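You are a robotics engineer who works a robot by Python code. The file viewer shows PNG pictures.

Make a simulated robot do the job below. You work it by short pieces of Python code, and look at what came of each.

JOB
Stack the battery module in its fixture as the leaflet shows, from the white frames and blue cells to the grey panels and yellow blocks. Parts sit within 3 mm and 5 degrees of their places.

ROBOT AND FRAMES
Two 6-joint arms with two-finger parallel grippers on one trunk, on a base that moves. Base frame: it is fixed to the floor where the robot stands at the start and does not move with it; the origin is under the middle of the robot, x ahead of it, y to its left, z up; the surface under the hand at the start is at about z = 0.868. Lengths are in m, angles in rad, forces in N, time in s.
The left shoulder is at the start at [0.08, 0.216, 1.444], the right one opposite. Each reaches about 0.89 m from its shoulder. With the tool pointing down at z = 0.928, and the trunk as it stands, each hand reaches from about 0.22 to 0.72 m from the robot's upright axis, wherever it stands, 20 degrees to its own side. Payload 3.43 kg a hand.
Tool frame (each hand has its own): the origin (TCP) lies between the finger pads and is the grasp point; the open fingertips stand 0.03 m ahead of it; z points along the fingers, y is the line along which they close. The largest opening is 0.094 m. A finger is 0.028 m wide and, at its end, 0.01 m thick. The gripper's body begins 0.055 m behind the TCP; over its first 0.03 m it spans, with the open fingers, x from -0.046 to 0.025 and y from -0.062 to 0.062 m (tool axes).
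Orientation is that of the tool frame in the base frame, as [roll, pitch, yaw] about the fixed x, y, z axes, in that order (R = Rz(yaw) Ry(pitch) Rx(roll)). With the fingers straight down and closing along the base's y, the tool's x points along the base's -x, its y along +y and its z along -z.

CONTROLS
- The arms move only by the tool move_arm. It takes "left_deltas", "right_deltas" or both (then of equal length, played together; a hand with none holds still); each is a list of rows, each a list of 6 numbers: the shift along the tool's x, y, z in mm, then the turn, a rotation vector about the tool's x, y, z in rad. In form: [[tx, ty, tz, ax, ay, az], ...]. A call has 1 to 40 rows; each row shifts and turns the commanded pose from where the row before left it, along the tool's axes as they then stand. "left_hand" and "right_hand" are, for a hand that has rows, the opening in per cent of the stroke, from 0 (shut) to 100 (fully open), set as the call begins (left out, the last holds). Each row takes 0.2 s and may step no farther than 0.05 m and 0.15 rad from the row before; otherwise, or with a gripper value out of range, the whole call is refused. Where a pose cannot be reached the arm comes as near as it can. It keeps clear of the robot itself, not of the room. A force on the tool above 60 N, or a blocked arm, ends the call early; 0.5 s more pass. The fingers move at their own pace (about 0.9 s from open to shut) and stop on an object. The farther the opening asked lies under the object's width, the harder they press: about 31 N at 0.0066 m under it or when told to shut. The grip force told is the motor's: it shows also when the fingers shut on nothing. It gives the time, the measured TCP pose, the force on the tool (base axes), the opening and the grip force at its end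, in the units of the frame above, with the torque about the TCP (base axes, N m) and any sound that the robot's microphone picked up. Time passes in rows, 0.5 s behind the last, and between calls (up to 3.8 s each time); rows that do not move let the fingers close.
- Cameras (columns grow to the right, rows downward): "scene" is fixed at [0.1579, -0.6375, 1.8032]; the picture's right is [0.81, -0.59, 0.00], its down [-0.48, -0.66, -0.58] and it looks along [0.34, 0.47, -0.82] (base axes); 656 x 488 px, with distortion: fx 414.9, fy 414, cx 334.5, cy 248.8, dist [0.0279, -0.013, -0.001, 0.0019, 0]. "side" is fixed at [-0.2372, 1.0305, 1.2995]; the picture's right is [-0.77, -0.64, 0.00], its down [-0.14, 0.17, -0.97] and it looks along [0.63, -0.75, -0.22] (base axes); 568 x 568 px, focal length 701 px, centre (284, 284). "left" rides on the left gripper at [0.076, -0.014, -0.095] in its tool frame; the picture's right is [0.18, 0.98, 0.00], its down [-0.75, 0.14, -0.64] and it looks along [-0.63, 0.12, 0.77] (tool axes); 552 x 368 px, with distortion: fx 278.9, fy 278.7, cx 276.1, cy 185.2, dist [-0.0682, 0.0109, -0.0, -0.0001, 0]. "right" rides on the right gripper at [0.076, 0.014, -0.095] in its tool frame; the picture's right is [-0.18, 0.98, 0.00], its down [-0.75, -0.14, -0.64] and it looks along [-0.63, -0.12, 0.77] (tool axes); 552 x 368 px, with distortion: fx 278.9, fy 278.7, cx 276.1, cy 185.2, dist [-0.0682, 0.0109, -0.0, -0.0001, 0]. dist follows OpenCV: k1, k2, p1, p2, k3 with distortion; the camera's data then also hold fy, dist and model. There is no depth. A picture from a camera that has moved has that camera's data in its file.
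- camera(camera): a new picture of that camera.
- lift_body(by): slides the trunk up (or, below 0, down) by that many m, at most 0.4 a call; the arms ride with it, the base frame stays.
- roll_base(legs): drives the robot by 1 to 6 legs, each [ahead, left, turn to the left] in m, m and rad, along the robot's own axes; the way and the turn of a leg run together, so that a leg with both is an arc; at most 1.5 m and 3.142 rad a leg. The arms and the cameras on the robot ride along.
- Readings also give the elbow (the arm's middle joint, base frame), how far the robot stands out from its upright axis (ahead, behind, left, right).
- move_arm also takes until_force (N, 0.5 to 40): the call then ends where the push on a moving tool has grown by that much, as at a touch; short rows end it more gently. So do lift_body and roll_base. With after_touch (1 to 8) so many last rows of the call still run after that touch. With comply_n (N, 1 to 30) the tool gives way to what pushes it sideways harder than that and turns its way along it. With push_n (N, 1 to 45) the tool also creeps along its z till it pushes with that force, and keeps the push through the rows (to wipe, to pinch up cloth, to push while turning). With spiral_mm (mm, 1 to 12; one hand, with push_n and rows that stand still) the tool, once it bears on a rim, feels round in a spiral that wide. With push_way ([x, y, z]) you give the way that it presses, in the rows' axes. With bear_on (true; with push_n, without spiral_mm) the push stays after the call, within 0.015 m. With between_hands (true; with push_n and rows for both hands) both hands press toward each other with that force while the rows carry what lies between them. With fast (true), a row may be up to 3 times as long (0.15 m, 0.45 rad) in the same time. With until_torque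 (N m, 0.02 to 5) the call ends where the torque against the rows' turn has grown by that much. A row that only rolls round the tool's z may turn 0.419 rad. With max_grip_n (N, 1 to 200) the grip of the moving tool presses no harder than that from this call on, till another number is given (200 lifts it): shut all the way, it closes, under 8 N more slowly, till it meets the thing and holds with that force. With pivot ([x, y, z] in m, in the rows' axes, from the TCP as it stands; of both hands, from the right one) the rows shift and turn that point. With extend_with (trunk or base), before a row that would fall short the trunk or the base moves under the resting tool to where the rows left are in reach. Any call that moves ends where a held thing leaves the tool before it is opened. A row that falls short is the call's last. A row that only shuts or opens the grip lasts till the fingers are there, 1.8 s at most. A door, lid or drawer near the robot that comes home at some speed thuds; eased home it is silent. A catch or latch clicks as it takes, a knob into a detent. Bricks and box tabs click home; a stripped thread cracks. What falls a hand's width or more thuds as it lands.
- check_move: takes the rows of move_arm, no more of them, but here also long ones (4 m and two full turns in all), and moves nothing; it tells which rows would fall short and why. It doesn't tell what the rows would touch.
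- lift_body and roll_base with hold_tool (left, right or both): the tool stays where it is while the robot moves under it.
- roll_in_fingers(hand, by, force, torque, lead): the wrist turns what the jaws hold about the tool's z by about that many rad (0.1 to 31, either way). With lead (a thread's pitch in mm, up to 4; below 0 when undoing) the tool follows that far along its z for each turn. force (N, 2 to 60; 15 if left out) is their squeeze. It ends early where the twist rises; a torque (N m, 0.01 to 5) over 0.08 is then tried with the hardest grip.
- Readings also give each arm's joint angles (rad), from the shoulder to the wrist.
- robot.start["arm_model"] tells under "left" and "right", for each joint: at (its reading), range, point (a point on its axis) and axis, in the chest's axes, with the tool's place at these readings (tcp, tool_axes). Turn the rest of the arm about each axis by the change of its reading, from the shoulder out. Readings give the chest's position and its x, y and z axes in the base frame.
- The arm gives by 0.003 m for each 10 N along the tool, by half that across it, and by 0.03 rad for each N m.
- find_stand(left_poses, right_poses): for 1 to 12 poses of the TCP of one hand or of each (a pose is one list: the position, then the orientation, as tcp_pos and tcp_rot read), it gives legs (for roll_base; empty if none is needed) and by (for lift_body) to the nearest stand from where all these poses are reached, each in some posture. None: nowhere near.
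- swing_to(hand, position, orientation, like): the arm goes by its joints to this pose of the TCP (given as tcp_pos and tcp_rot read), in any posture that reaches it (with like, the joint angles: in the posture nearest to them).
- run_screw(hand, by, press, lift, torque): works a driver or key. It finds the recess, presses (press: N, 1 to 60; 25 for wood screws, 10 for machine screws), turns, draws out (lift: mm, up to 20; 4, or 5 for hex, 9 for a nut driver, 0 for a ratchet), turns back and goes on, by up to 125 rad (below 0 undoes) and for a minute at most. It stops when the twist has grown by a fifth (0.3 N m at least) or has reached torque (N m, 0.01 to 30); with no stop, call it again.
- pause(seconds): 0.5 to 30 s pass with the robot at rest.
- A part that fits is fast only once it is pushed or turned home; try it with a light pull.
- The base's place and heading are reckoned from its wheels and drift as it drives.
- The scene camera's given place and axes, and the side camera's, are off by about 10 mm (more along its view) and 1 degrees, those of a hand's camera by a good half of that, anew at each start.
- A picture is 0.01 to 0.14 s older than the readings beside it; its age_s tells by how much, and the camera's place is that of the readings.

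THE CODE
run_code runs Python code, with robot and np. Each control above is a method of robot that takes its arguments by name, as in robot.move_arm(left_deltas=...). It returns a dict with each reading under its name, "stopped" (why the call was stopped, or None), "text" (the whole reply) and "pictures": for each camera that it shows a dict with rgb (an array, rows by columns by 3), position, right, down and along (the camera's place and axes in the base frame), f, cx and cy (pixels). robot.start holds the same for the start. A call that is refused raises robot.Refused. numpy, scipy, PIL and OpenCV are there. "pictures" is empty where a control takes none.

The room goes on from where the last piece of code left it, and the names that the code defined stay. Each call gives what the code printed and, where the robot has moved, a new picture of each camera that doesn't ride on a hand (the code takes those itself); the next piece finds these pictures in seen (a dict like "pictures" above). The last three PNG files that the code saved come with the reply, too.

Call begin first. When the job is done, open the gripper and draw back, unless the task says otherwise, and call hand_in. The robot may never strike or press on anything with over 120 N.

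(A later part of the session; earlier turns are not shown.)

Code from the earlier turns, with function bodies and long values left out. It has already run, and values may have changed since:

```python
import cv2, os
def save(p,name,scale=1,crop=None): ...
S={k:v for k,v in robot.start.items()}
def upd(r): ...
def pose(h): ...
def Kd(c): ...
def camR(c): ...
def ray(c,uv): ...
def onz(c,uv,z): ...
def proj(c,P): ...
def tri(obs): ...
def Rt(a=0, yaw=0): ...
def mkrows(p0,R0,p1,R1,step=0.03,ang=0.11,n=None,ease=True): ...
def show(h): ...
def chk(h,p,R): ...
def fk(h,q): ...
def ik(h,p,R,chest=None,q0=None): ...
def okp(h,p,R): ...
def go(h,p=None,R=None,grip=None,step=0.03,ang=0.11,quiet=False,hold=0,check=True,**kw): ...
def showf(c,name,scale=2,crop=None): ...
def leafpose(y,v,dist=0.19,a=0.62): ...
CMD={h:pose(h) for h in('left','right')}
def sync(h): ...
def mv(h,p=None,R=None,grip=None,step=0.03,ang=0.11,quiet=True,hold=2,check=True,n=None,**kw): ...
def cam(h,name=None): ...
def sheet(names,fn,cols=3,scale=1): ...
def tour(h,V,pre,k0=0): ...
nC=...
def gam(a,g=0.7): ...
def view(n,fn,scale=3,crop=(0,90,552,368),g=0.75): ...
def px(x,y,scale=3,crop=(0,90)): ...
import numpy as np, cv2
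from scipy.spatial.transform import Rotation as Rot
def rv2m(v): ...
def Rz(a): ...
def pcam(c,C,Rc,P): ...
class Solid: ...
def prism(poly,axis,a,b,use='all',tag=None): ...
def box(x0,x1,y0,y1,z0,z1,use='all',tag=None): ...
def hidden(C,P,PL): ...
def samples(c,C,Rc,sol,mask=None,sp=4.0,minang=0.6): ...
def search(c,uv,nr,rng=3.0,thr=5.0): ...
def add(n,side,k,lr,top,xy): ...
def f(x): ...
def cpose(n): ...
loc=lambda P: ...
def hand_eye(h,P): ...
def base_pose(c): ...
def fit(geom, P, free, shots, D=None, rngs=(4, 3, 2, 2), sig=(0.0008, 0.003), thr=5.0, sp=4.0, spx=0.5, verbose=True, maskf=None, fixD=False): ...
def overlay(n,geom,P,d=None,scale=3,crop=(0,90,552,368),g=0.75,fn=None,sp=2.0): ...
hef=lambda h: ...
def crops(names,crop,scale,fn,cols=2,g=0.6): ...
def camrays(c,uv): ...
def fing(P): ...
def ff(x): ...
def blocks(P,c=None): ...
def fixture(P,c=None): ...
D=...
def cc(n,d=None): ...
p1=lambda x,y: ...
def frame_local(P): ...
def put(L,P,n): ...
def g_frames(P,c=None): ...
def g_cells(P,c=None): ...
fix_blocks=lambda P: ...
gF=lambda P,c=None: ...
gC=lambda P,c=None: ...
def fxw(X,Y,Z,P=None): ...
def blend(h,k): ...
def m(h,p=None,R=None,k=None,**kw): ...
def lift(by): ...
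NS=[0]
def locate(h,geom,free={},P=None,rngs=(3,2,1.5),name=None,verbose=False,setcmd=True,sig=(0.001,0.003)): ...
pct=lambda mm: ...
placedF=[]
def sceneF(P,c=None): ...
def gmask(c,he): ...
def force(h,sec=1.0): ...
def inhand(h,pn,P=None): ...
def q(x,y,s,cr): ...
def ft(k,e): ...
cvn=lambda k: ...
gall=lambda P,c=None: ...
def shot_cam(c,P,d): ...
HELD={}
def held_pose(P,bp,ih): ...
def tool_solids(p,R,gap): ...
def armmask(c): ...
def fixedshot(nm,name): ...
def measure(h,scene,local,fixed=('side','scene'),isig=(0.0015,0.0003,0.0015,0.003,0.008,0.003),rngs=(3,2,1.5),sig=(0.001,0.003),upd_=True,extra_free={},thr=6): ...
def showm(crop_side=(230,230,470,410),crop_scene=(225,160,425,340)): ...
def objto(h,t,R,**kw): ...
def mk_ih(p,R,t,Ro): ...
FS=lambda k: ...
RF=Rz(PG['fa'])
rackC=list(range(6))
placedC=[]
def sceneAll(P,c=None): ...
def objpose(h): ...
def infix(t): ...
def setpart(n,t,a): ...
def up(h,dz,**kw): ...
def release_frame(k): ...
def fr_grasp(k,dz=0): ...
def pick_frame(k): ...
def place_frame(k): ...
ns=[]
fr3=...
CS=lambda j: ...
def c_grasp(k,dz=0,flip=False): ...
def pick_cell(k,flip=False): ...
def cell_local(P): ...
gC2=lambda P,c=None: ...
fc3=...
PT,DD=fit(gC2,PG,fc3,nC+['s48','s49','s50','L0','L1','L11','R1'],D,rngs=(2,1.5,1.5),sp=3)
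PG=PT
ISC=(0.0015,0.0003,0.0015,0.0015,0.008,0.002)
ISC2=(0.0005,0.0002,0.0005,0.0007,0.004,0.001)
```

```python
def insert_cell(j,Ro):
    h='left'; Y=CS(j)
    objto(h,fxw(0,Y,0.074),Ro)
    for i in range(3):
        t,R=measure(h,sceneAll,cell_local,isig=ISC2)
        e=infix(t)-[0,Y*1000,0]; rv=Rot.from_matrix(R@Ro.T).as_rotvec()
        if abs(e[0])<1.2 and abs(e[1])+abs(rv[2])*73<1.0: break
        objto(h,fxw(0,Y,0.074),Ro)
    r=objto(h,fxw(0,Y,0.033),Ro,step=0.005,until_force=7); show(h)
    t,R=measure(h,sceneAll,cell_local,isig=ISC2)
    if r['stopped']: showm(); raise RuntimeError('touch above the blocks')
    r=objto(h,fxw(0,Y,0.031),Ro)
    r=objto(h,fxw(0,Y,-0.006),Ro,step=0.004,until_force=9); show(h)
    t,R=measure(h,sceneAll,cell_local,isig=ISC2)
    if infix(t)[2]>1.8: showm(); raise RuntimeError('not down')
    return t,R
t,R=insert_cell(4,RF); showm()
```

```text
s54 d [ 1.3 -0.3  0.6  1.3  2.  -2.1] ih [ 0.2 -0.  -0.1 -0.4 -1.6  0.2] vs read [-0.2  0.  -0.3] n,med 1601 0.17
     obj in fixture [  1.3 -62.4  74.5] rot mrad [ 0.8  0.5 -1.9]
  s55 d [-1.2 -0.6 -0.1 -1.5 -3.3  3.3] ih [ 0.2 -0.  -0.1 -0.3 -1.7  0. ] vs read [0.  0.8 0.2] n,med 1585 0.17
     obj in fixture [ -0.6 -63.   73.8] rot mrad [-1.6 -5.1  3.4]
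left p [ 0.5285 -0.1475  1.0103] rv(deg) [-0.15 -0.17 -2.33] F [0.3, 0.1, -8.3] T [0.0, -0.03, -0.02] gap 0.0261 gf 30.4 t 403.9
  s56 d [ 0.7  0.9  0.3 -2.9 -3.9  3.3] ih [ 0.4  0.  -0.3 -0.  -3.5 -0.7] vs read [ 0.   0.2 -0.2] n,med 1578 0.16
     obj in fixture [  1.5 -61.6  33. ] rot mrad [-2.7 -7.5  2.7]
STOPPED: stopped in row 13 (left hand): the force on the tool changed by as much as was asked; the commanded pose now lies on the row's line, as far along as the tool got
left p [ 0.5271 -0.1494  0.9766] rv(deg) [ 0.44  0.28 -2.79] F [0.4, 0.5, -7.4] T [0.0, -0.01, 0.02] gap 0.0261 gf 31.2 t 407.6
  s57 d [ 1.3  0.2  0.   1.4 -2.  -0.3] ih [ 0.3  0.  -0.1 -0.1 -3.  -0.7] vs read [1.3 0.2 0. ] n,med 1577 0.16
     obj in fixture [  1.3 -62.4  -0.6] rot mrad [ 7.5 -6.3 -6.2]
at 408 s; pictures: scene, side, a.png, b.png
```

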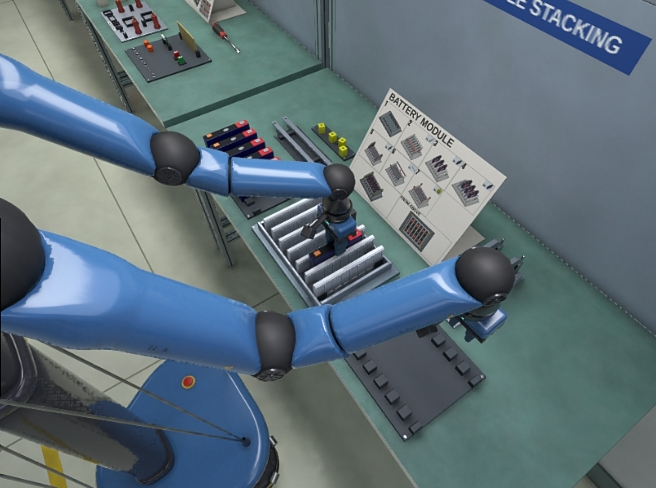

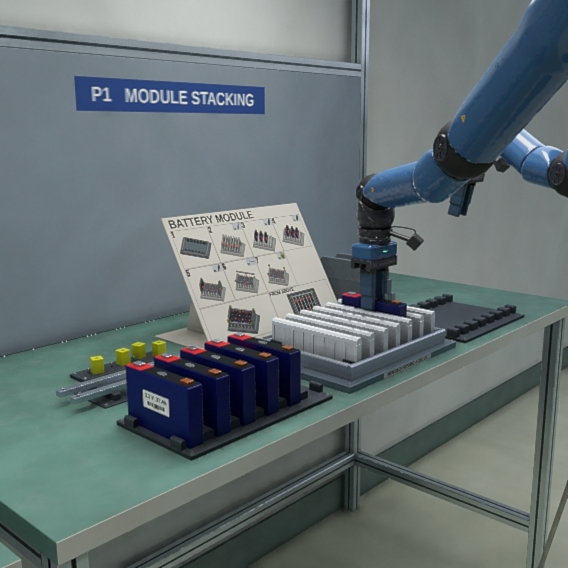

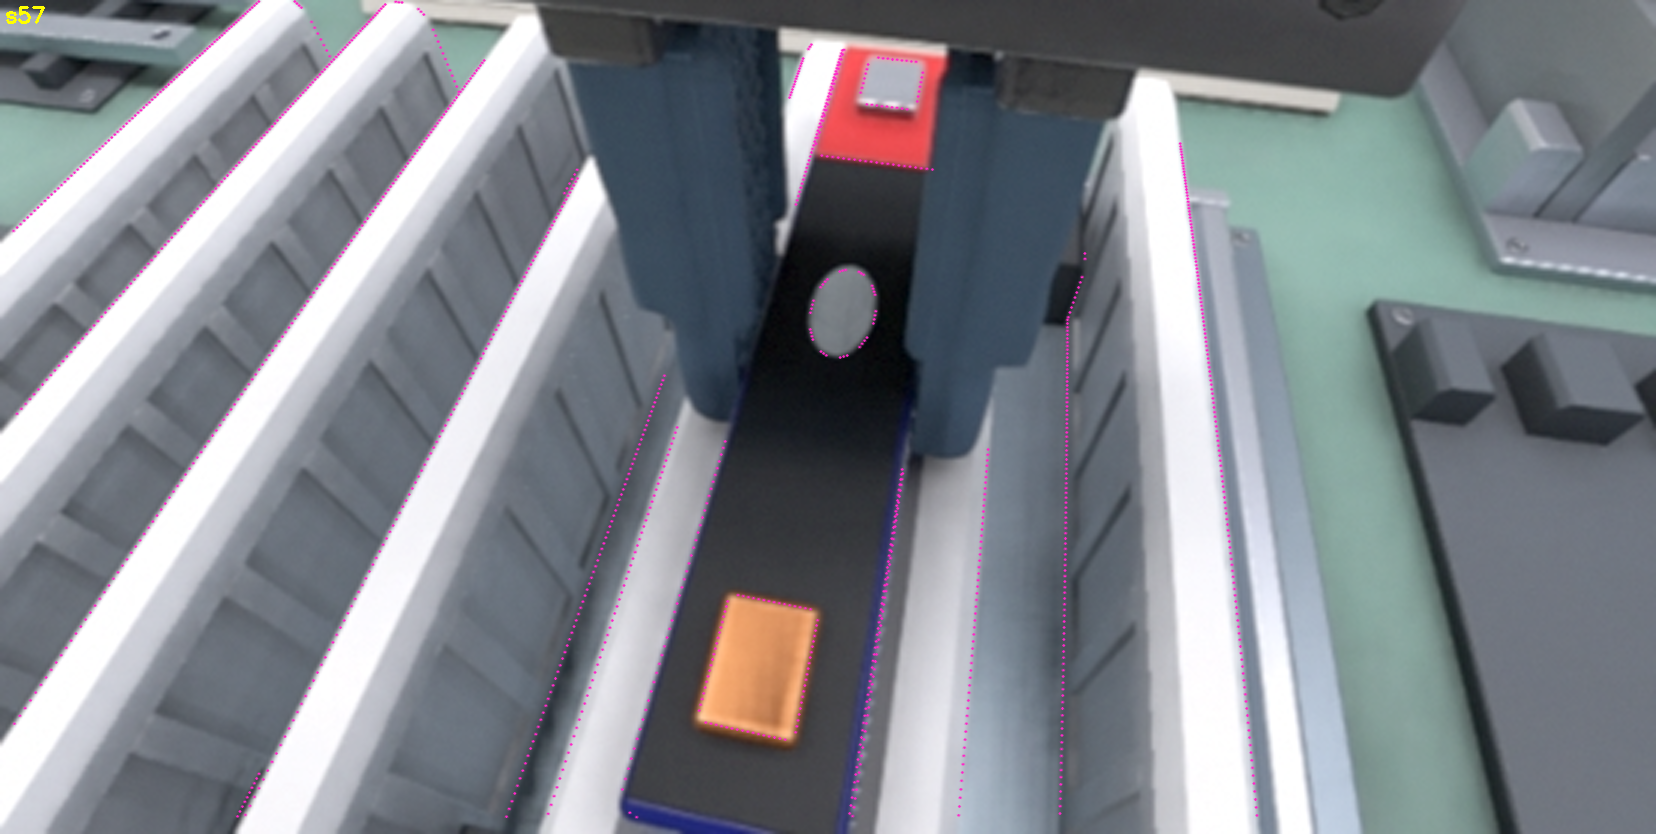

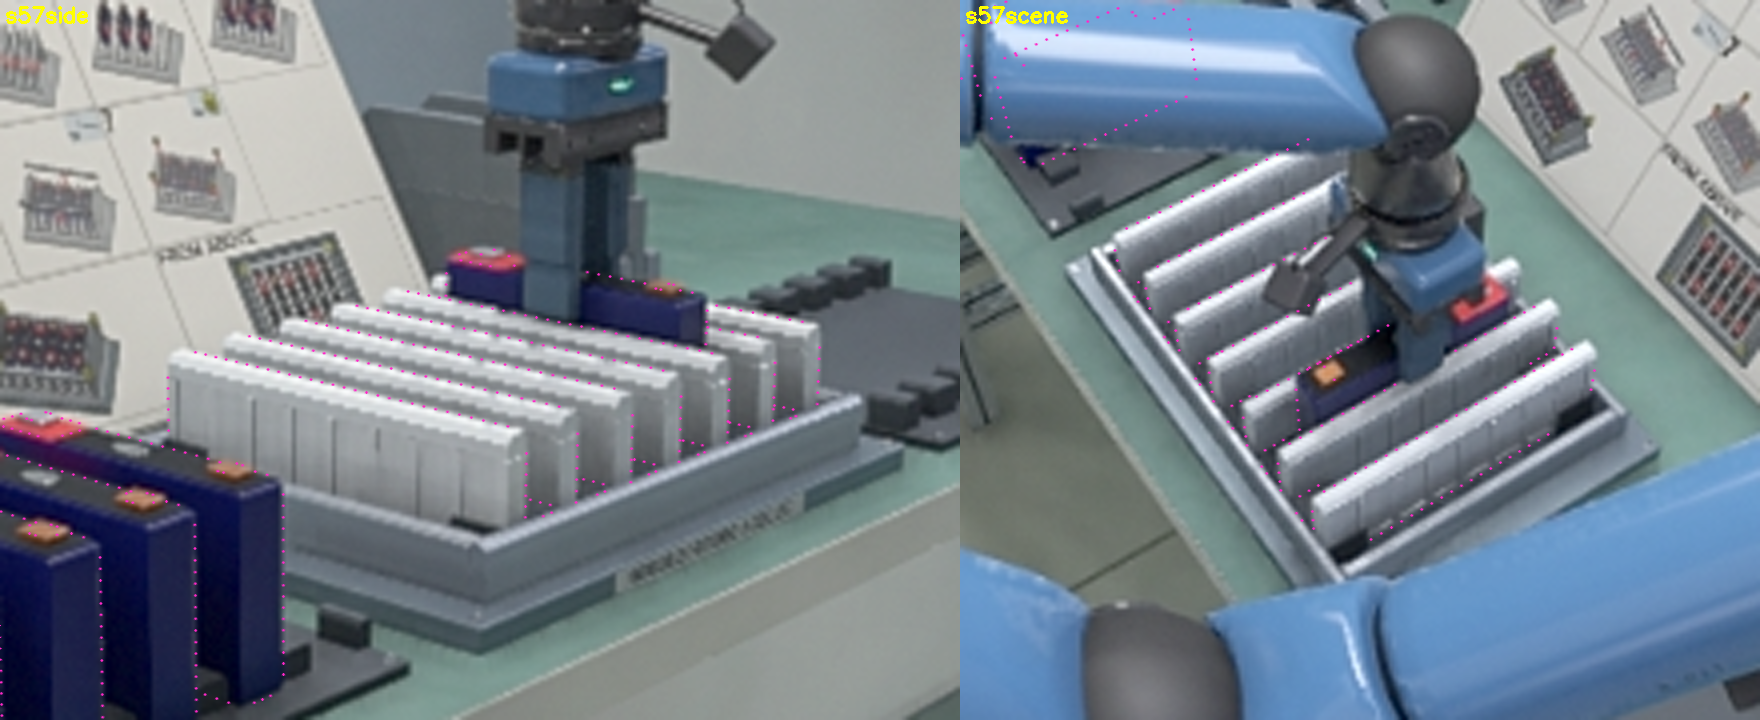

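```python
def trim_cell(j,Ro,t,R):
    for i in range(2):
        e=infix(t+R[:,2]*0.045)-[0,CS(j)*1000,45]
        if abs(e[0])<0.9: break
        objto('left',fxw(0,CS(j),0.002),Ro); objto('left',fxw(0,CS(j),-0.005),Ro,step=0.002,until_force=9)
        t,R=measure('left',sceneAll,cell_local,isig=ISC2)
    return t,R
def release_cell(k,j,t,R,flip):
    m('left',grip=pct(31.5),hold=4); up('left',0.03,step=0.008); up('left',0.03,step=0.02)
    tt=t+R[:,2]*0.06; tt[2]=PG['fz']; setpart(f'C{k}',tt,PG['fa']+(np.pi if flip else 0)); placedC.append(k)
t,R=trim_cell(4,RF,t,R); release_cell(5,4,t,R,False)
pick_cell(4)
up('left',0.062,step=0.015)
objto('left',fxw(0,CS(2),0.088),RF,step=0.025)
objto('left',fxw(0,CS(2),0.077),RF,step=0.01)
measure('left',sceneAll,cell_local,isig=ISC)
t,R=insert_cell(2,RF); t,R=trim_cell(2,RF,t,R); showm()
```

```text
STOPPED: stopped in row 6 (left hand): the force on the tool changed by as much as was asked; the commanded pose now lies on the row's line, as far along as the tool got
  s58 d [0.2 0.3 0.1 1.5 0.9 0. ] ih [ 0.4  0.1 -0.2  0.1 -3.2 -0.7] vs read [0.2 0.3 0.1] n,med 1558 0.16
     obj in fixture [  1.6 -61.8  -0.8] rot mrad [ 2.7 -9.7  1.5]
STOPPED: stopped in row 5 (left hand): the force on the tool changed by as much as was asked; the commanded pose now lies on the row's line, as far along as the tool got
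  s59 d [-0.1 -0.1  0.2  2.6  1.4  0.6] ih [ 0.2  0.  -0.1 -0.  -2.  -0.5] vs read [-0.1 -0.1  0.2] n,med 1588 0.16
     obj in fixture [  0.6 -62.1  -0.3] rot mrad [-1.4 -4.2 -0.4]
  s60 loc d [-0.6  0.5 -2.2 -1.8 -2.7 -1.7] vs reading [-0.2  0.8 -1.2] n,med 701 0.28
  s61 loc d [ 0.4  0.3  0.3 -2.   1.2 -0.2] vs reading [ 0.2  0.2 -0.6] n,med 705 0.31
  s62 loc d [ 0.3 -0.2  1.7 -1.5 -0.5 -1.3] vs reading [-0.5  0.1 -0.2] n,med 598 0.34
left p [0.5128 0.2063 0.9708] rv(deg) [-0.03  0.06 -2.67] F [-1.2, 0.7, 0.6] T [-0.07, -0.28, -0.01] gap 0.0264 gf 31.1 t 426.1
  s63 loc d [ 0.8 -0.2 -1.  -2.5  0.1 -0.4] vs reading [0.5 0.9 0. ] n,med 535 0.38
[0.0008 0.     0.1028]
F [-0.5  0.4 -7.1] [0.01, -0.01, -0.04]
left p [0.5145 0.2053 0.9986] rv(deg) [-0.03  0.12 -2.67] F [0.3, -0.7, -8.3] T [0.01, 0.0, -0.03] gap 0.0264 gf 31.2 t 430.8
  s64 d [ 0.1  0.9 -1.   2.3 -4.5  5.7] ih [-1.  -0.1  0.5 -0.   9.1 -0.9] vs read [-0.2  0.5 -1.5] n,med 1681 0.27
     obj in fixture [-0.4 21.8 76.4] rot mrad [2.4 4.7 4.8]
  s65 d [-0.1  1.   1.  -2.6  1.   3.5] ih [ 0.1 -0.1 -0.1 -0.  -0.8  0.7] vs read [0.4 1.1 0.3] n,med 1694 0.26
     obj in fixture [-0.1 21.4 75. ] rot mrad [-2.6  0.1  4.2]
left p [ 0.5327 -0.0664  1.0108] rv(deg) [ 0.14 -0.23 -2.55] F [0.6, 0.3, -7.9] T [-0.02, -0.03, 0.02] gap 0.0264 gf 30.9 t 440.8
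  s66 d [ 0.3  0.1  0.9 -2.8  3.8  0.1] ih [ 0.5  0.1 -0.3 -0.2 -4.  -0. ] vs read [-0.2  1.6 -0.5] n,med 1743 0.29
     obj in fixture [ 0.4 20.6 33.5] rot mrad [-3.2 -0.3  0. ]
STOPPED: stopped in row 12 (left hand): the force on the tool changed by as much as was asked; the commanded pose now lies on the row's line, as far along as the tool got
left p [ 0.5327 -0.0668  0.9774] rv(deg) [ 0.78  0.15 -2.79] F [0.4, 0.7, -6.5] T [0.0, 0.0, 0.04] gap 0.0264 gf 30.9 t 444.5
  s67 d [-0.7  0.6 -0.1 -0.8  1.2  0.6] ih [ 0.3  0.1 -0.3 -0.3 -2.1  1.2] vs read [-0.7  0.6 -0.1] n,med 1508 0.21
     obj in fixture [-0.6 21.   0.3] rot mrad [12.2  6.4 -3.7]
at 445 s; pictures: scene, side, c.png, a.png, b.png
```

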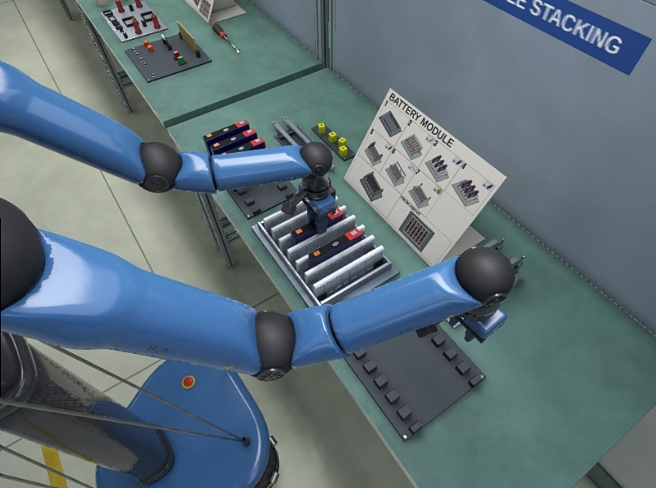

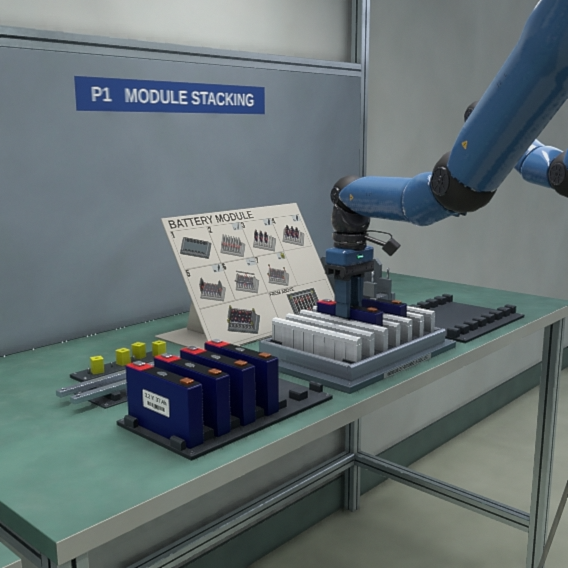

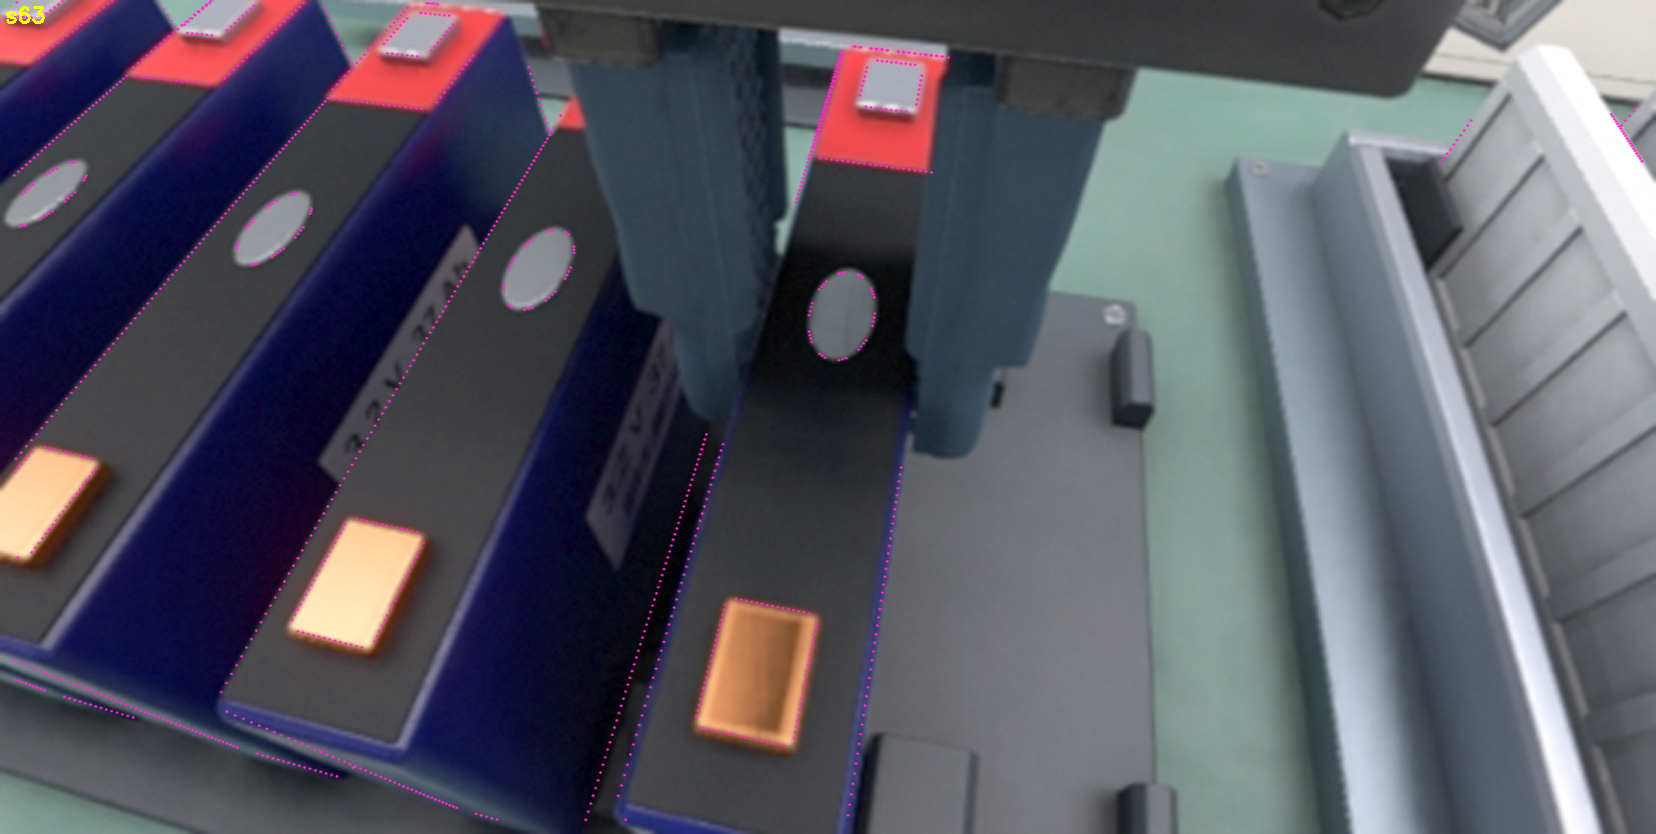

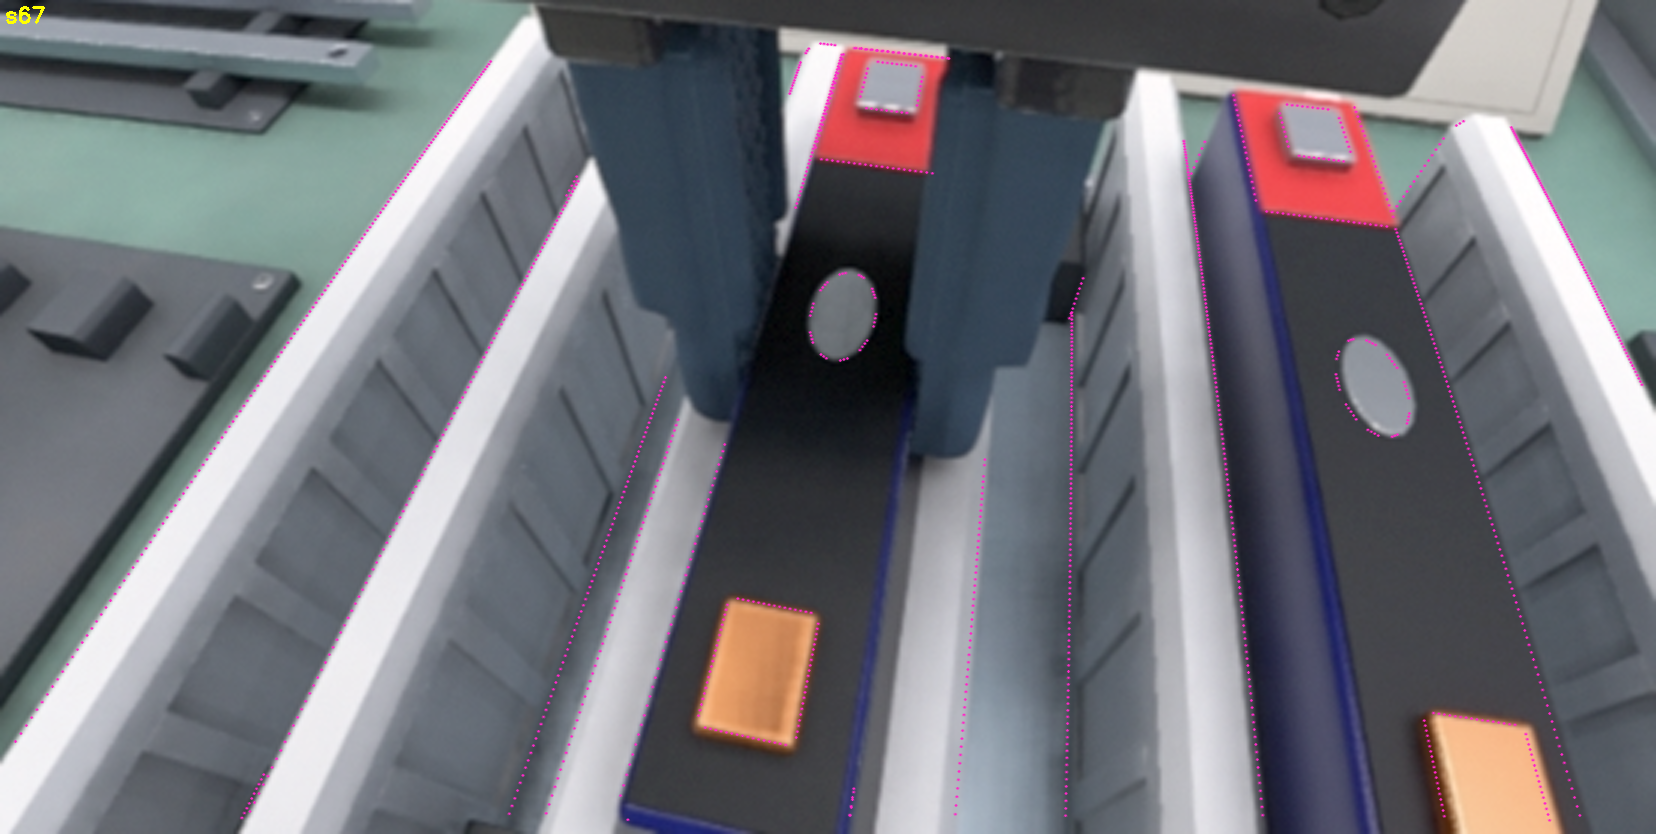

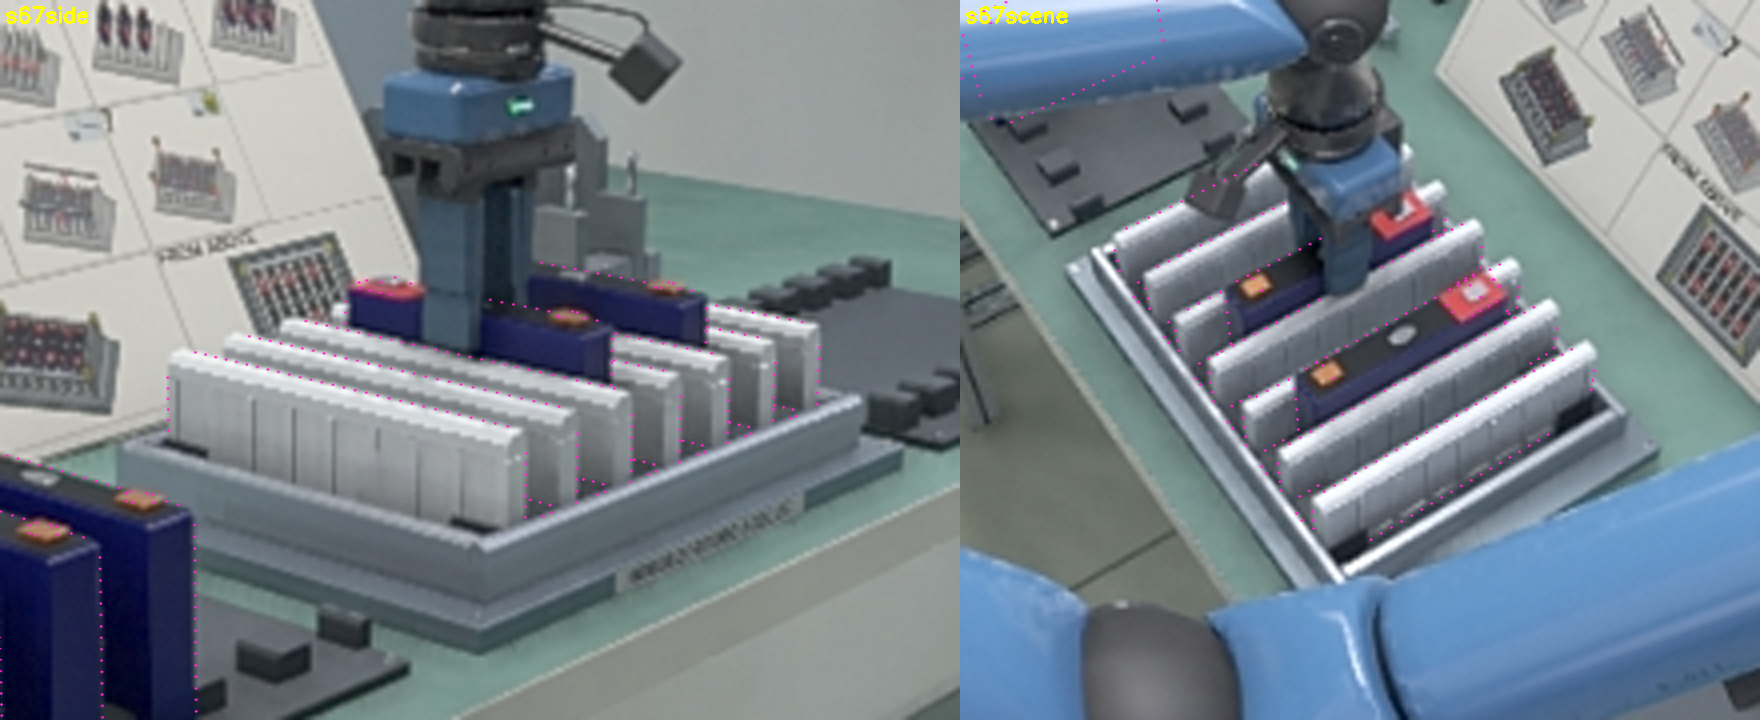

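```python
release_cell(4,2,t,R,False)
pick_cell(3)
up('left',0.062,step=0.015)
objto('left',fxw(0,CS(0),0.088),RF,step=0.025)
objto('left',fxw(0,CS(0),0.077),RF,step=0.01)
measure('left',sceneAll,cell_local,isig=ISC)
t,R=insert_cell(0,RF); t,R=trim_cell(0,RF,t,R); showm(); os.remove('c.png')
```

```text
s68 loc d [-1.  -0.5 -2.3 -1.6 -8.1  0.1] vs reading [-0.6  0.3 -0.4] n,med 552 0.32
  s69 loc d [-0.4  1.   0.2 -1.7  0.2 -0.6] vs reading [-1.   1.   0.5] n,med 547 0.28
  s70 loc d [-0.   1.8  0.8 -0.7 -0.8  0.4] vs reading [-0.2  1.   0.5] n,med 517 0.3
left p [0.5151 0.2598 0.9699] rv(deg) [-0.14  0.35 -2.44] F [-0.2, 0.1, -0.8] T [-0.02, -0.02, 0.02] gap 0.0261 gf 30.7 t 457.7
  s71 loc d [ 0.1  0.  -0.8 -2.9  0.1 -1.6] vs reading [-0.2 -0.6  1.1] n,med 485 0.36
[0.0001 0.     0.103 ]
F [ 0.4  0.2 -7.9] [0.0, -0.01, -0.04]
left p [0.5154 0.2576 0.9999] rv(deg) [-0.03  0.4  -2.5 ] F [-0.6, 0.5, -8.9] T [-0.04, -0.01, 0.04] gap 0.0261 gf 31.3 t 462.3
  s72 d [ 1.4 -1.8 -0.4 11.2 -1.1  5. ] ih [ 0.6 -0.2 -0.4 -2.  -3.1  1.2] vs read [ 0.7 -0.4 -0.1] n,med 1724 0.28
     obj in fixture [  2.2 103.1  76.2] rot mrad [ 9.3 -3.7  6.1]
  s73 d [ 1.1 -0.4 -0.6 -0.5 -3.6  8.1] ih [ 0.1 -0.  -0.1 -0.6 -1.1 -0.1] vs read [ 0.8 -2.4  0.1] n,med 1670 0.32
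     obj in fixture [  1.6 103.4  73.4] rot mrad [-0.9 -4.7  8. ]
  s74 d [-1.2 -0.6  0.3 -1.5 -5.4 -1.4] ih [ 0.   0.   0.1 -0.3 -0.3 -0.3] vs read [ 0.7 -0.8  0.7] n,med 1661 0.29
     obj in fixture [ -0.6 103.1  74.4] rot mrad [-1.6 -5.7 -1.8]
left p [0.5354 0.0191 1.0117] rv(deg) [-0.64  0.88 -3.24] F [0.4, -2.8, -7.7] T [-0.2, 0.02, 0.13] gap 0.0261 gf 31.1 t 472.4
  s75 d [-0.1  0.5  1.6 -4.8  6.3 -7. ] ih [ 0.5 -0.  -0.3 -0.3 -4.  -0.8] vs read [-0.7 -0.9  0.3] n,med 1566 0.28
     obj in fixture [ -0.2 103.7  34.3] rot mrad [-5.4  2.  -7.7]
STOPPED: stopped in row 12 (left hand): the force on the tool changed by as much as was asked; the commanded pose now lies on the row's line, as far along as the tool got
left p [0.5348 0.018  0.9772] rv(deg) [-0.14  0.46 -2.84] F [0.8, -0.1, -4.6] T [-0.03, -0.27, -0.01] gap 0.0261 gf 30.4 t 476.2
  s76 d [ 0.3 -0.7  0.9  5.8 -0.6  4.6] ih [ 0.4  0.  -0.2 -0.2 -3.8 -0.6] vs read [ 0.3 -0.7  0.9] n,med 1380 0.22
     obj in fixture [  1.  103.4   0.2] rot mrad [-0.1 -4.7 -2.3]
at 476 s; pictures: scene, side, a.png, b.png
```

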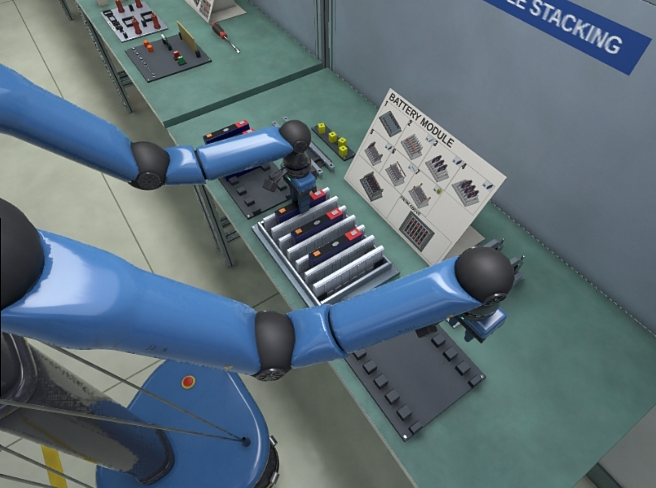

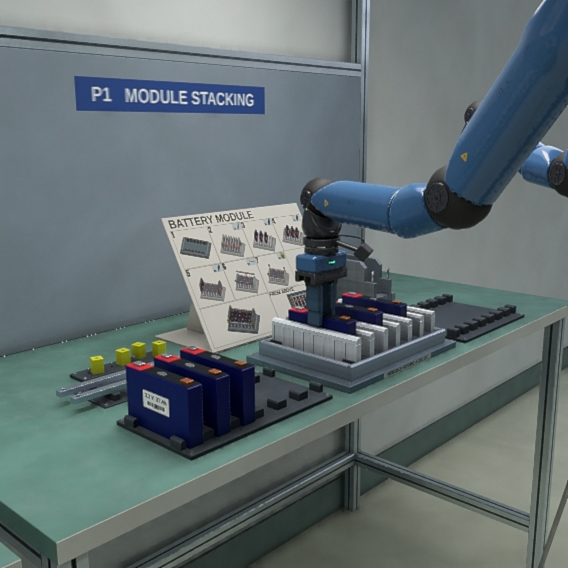

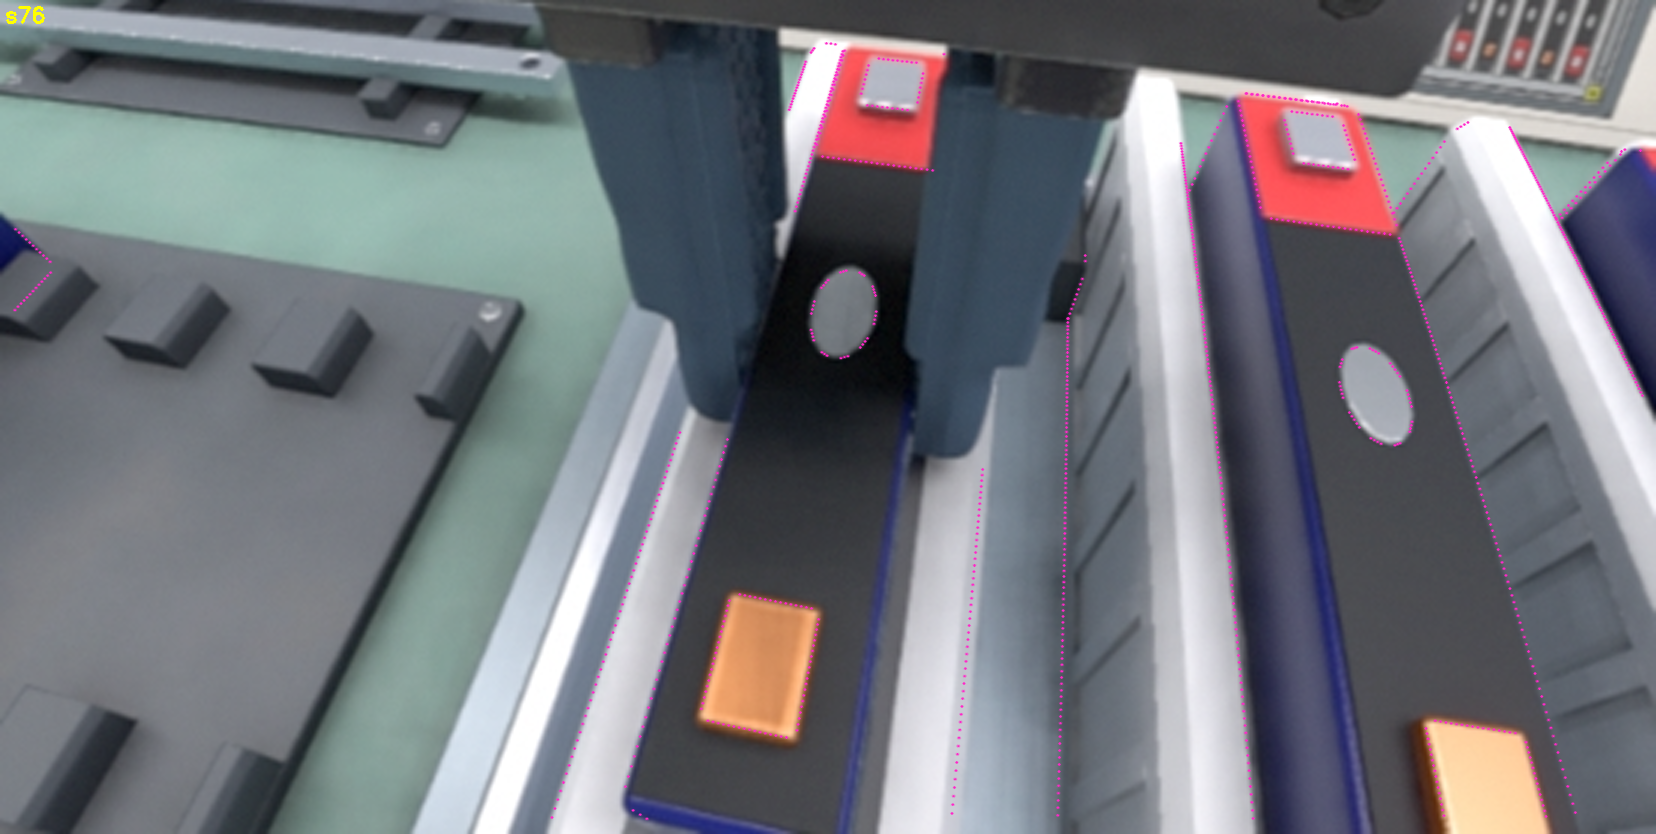

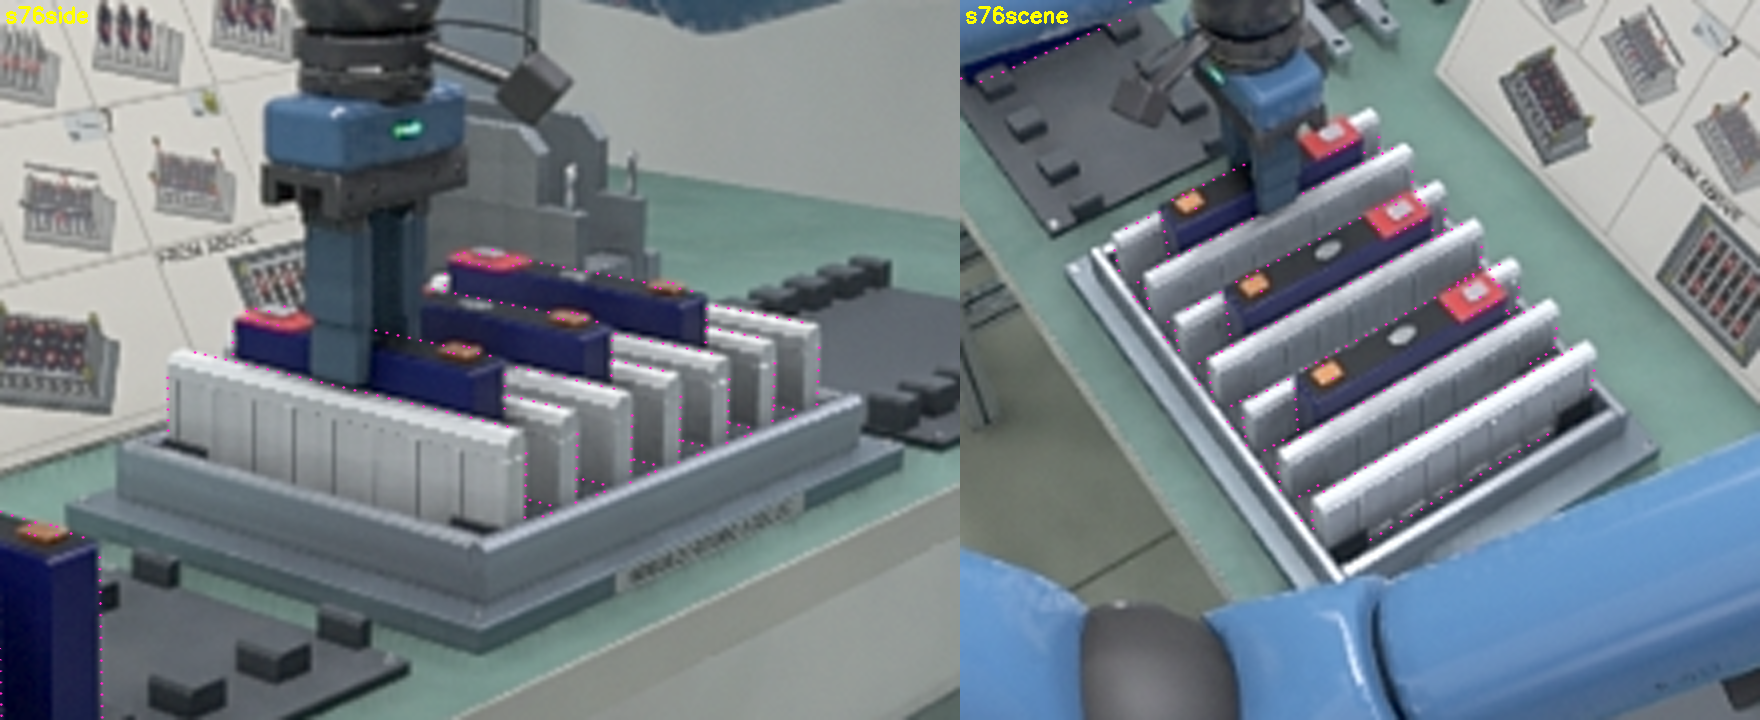

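```python
release_cell(3,0,t,R,False)
def survey(views,h='left',extra=None,scene=None):
    global PG
    ns=[]
    for p,a,yw in views:
        m(h,p,Rt(a,yw),grip=100); NS[0]+=1; n=f's{NS[0]}'; c=cam(h,n); ns.append(n)
    fr={}
    for pn in [f'F{k}' for k in placedF]+[f'C{k}' for k in placedC]:
        fr.update({pn+'x':0.0015,pn+'y':0.001,pn+'a':0.004,pn+'z':0.0005})
    fr.update(extra or {})
    PT,DD=fit(scene or sceneAll,PG,fr,ns,rngs=(3,2,1.5),verbose=False); D.update(DD); PG=PT
    for pn in [f'F{k}' for k in placedF]+[f'C{k}' for k in placedC]:
        e=infix(np.array([PT[pn+a] for a in 'xyz'])); Y=(FS(int(pn[1])) if pn[0]=='F' else CS(round(2.5-e[1]/41.52)))*1000
        print(pn,round(Y,1),(e-[0,Y,0]).round(1),round(np.degrees(PT[pn+'a']-PT['fa']),2))
    return ns
ns=survey([((0.50,0.0,1.07),0,0),((0.47,-0.08,1.05),0,0),((0.50,-0.16,1.06),0,0),((0.56,-0.08,1.06),0.1,0)])
m('left',(0.54,0.12,1.07),Rt(0,0)); m('left',(0.52,0.28,1.05),Rt(0,1.55),step=0.02); 
pick_cell(2,True)
measure('left',sceneAll,cell_local,isig=ISC); showm((120,270,360,450),(190,90,390,270))
```

```text
F0 124.6 [-0.2  0.3 -0.1] -0.2
F1 83.0 [ 0.7  0.6 -0.5] -0.1
F2 41.5 [-0.4  0.4  0.3] 0.01
F3 0.0 [ 0.5 -0.  -0.2] -0.01
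F4 -41.5 [ 0.7 -0.2  0.3] -0.08
F5 -83.0 [ 0.5 -0.6  0.7] -0.14
F6 -124.6 [-0.3  0.4  0.3] -0.24
C5 -62.3 [-0.2 -0.5 -0.1] 0.12
C4 20.8 [-0.8  0.2 -0.5] -0.19
C3 103.8 [-0.8  0.5 -0.1] -0.12
  s81 loc d [-1.1  0.2  0.2 -2.2 -4.3  3. ] vs reading [-0.8  0.5 -0.5] n,med 487 0.3
  s82 loc d [ 0.2  0.1 -0.7 -2.4  1.2 -3.2] vs reading [-0.2  0.1  0.5] n,med 502 0.29
  s83 loc d [ 0.5  0.5  0.6 -5.   0.9 -2.4] vs reading [-0.2  0.7 -0.3] n,med 578 0.4
left p [0.517  0.3106 0.9729] rv(deg) [ -0.01  -0.67 177.65] F [1.0, 0.6, 0.2] T [-0.05, 0.01, -0.03] gap 0.0265 gf 30.9 t 503.2
  s84 loc d [-0.8 -0.1  0.4 -1.5 -1.7  6.3] vs reading [-0.8  0.5 -0.8] n,med 528 0.36
[0.0006 0.     0.1041]
F [-0.4  0.8 -7.9] [0.02, 0.01, 0.01]
left p [0.5173 0.309  0.999 ] rv(deg) [  0.16  -0.68 177.65] F [0.4, 0.1, -6.9] T [0.0, 0.01, 0.0] gap 0.0265 gf 30.7 t 507.9
  s85 d [ 0.4 -1.5 -0.2  6.2  0.7  0.8] ih [-0.7  0.1 -0.6  2.7  5.7 -4.3] vs read [-0.7  0.5  0.9] n,med 1542 0.23
     obj in fixture [-31.  395.   21.1] rot mrad [7.4 6.7 2.5]
at 508 s; pictures: scene, side, c.png, a.png, b.png
```

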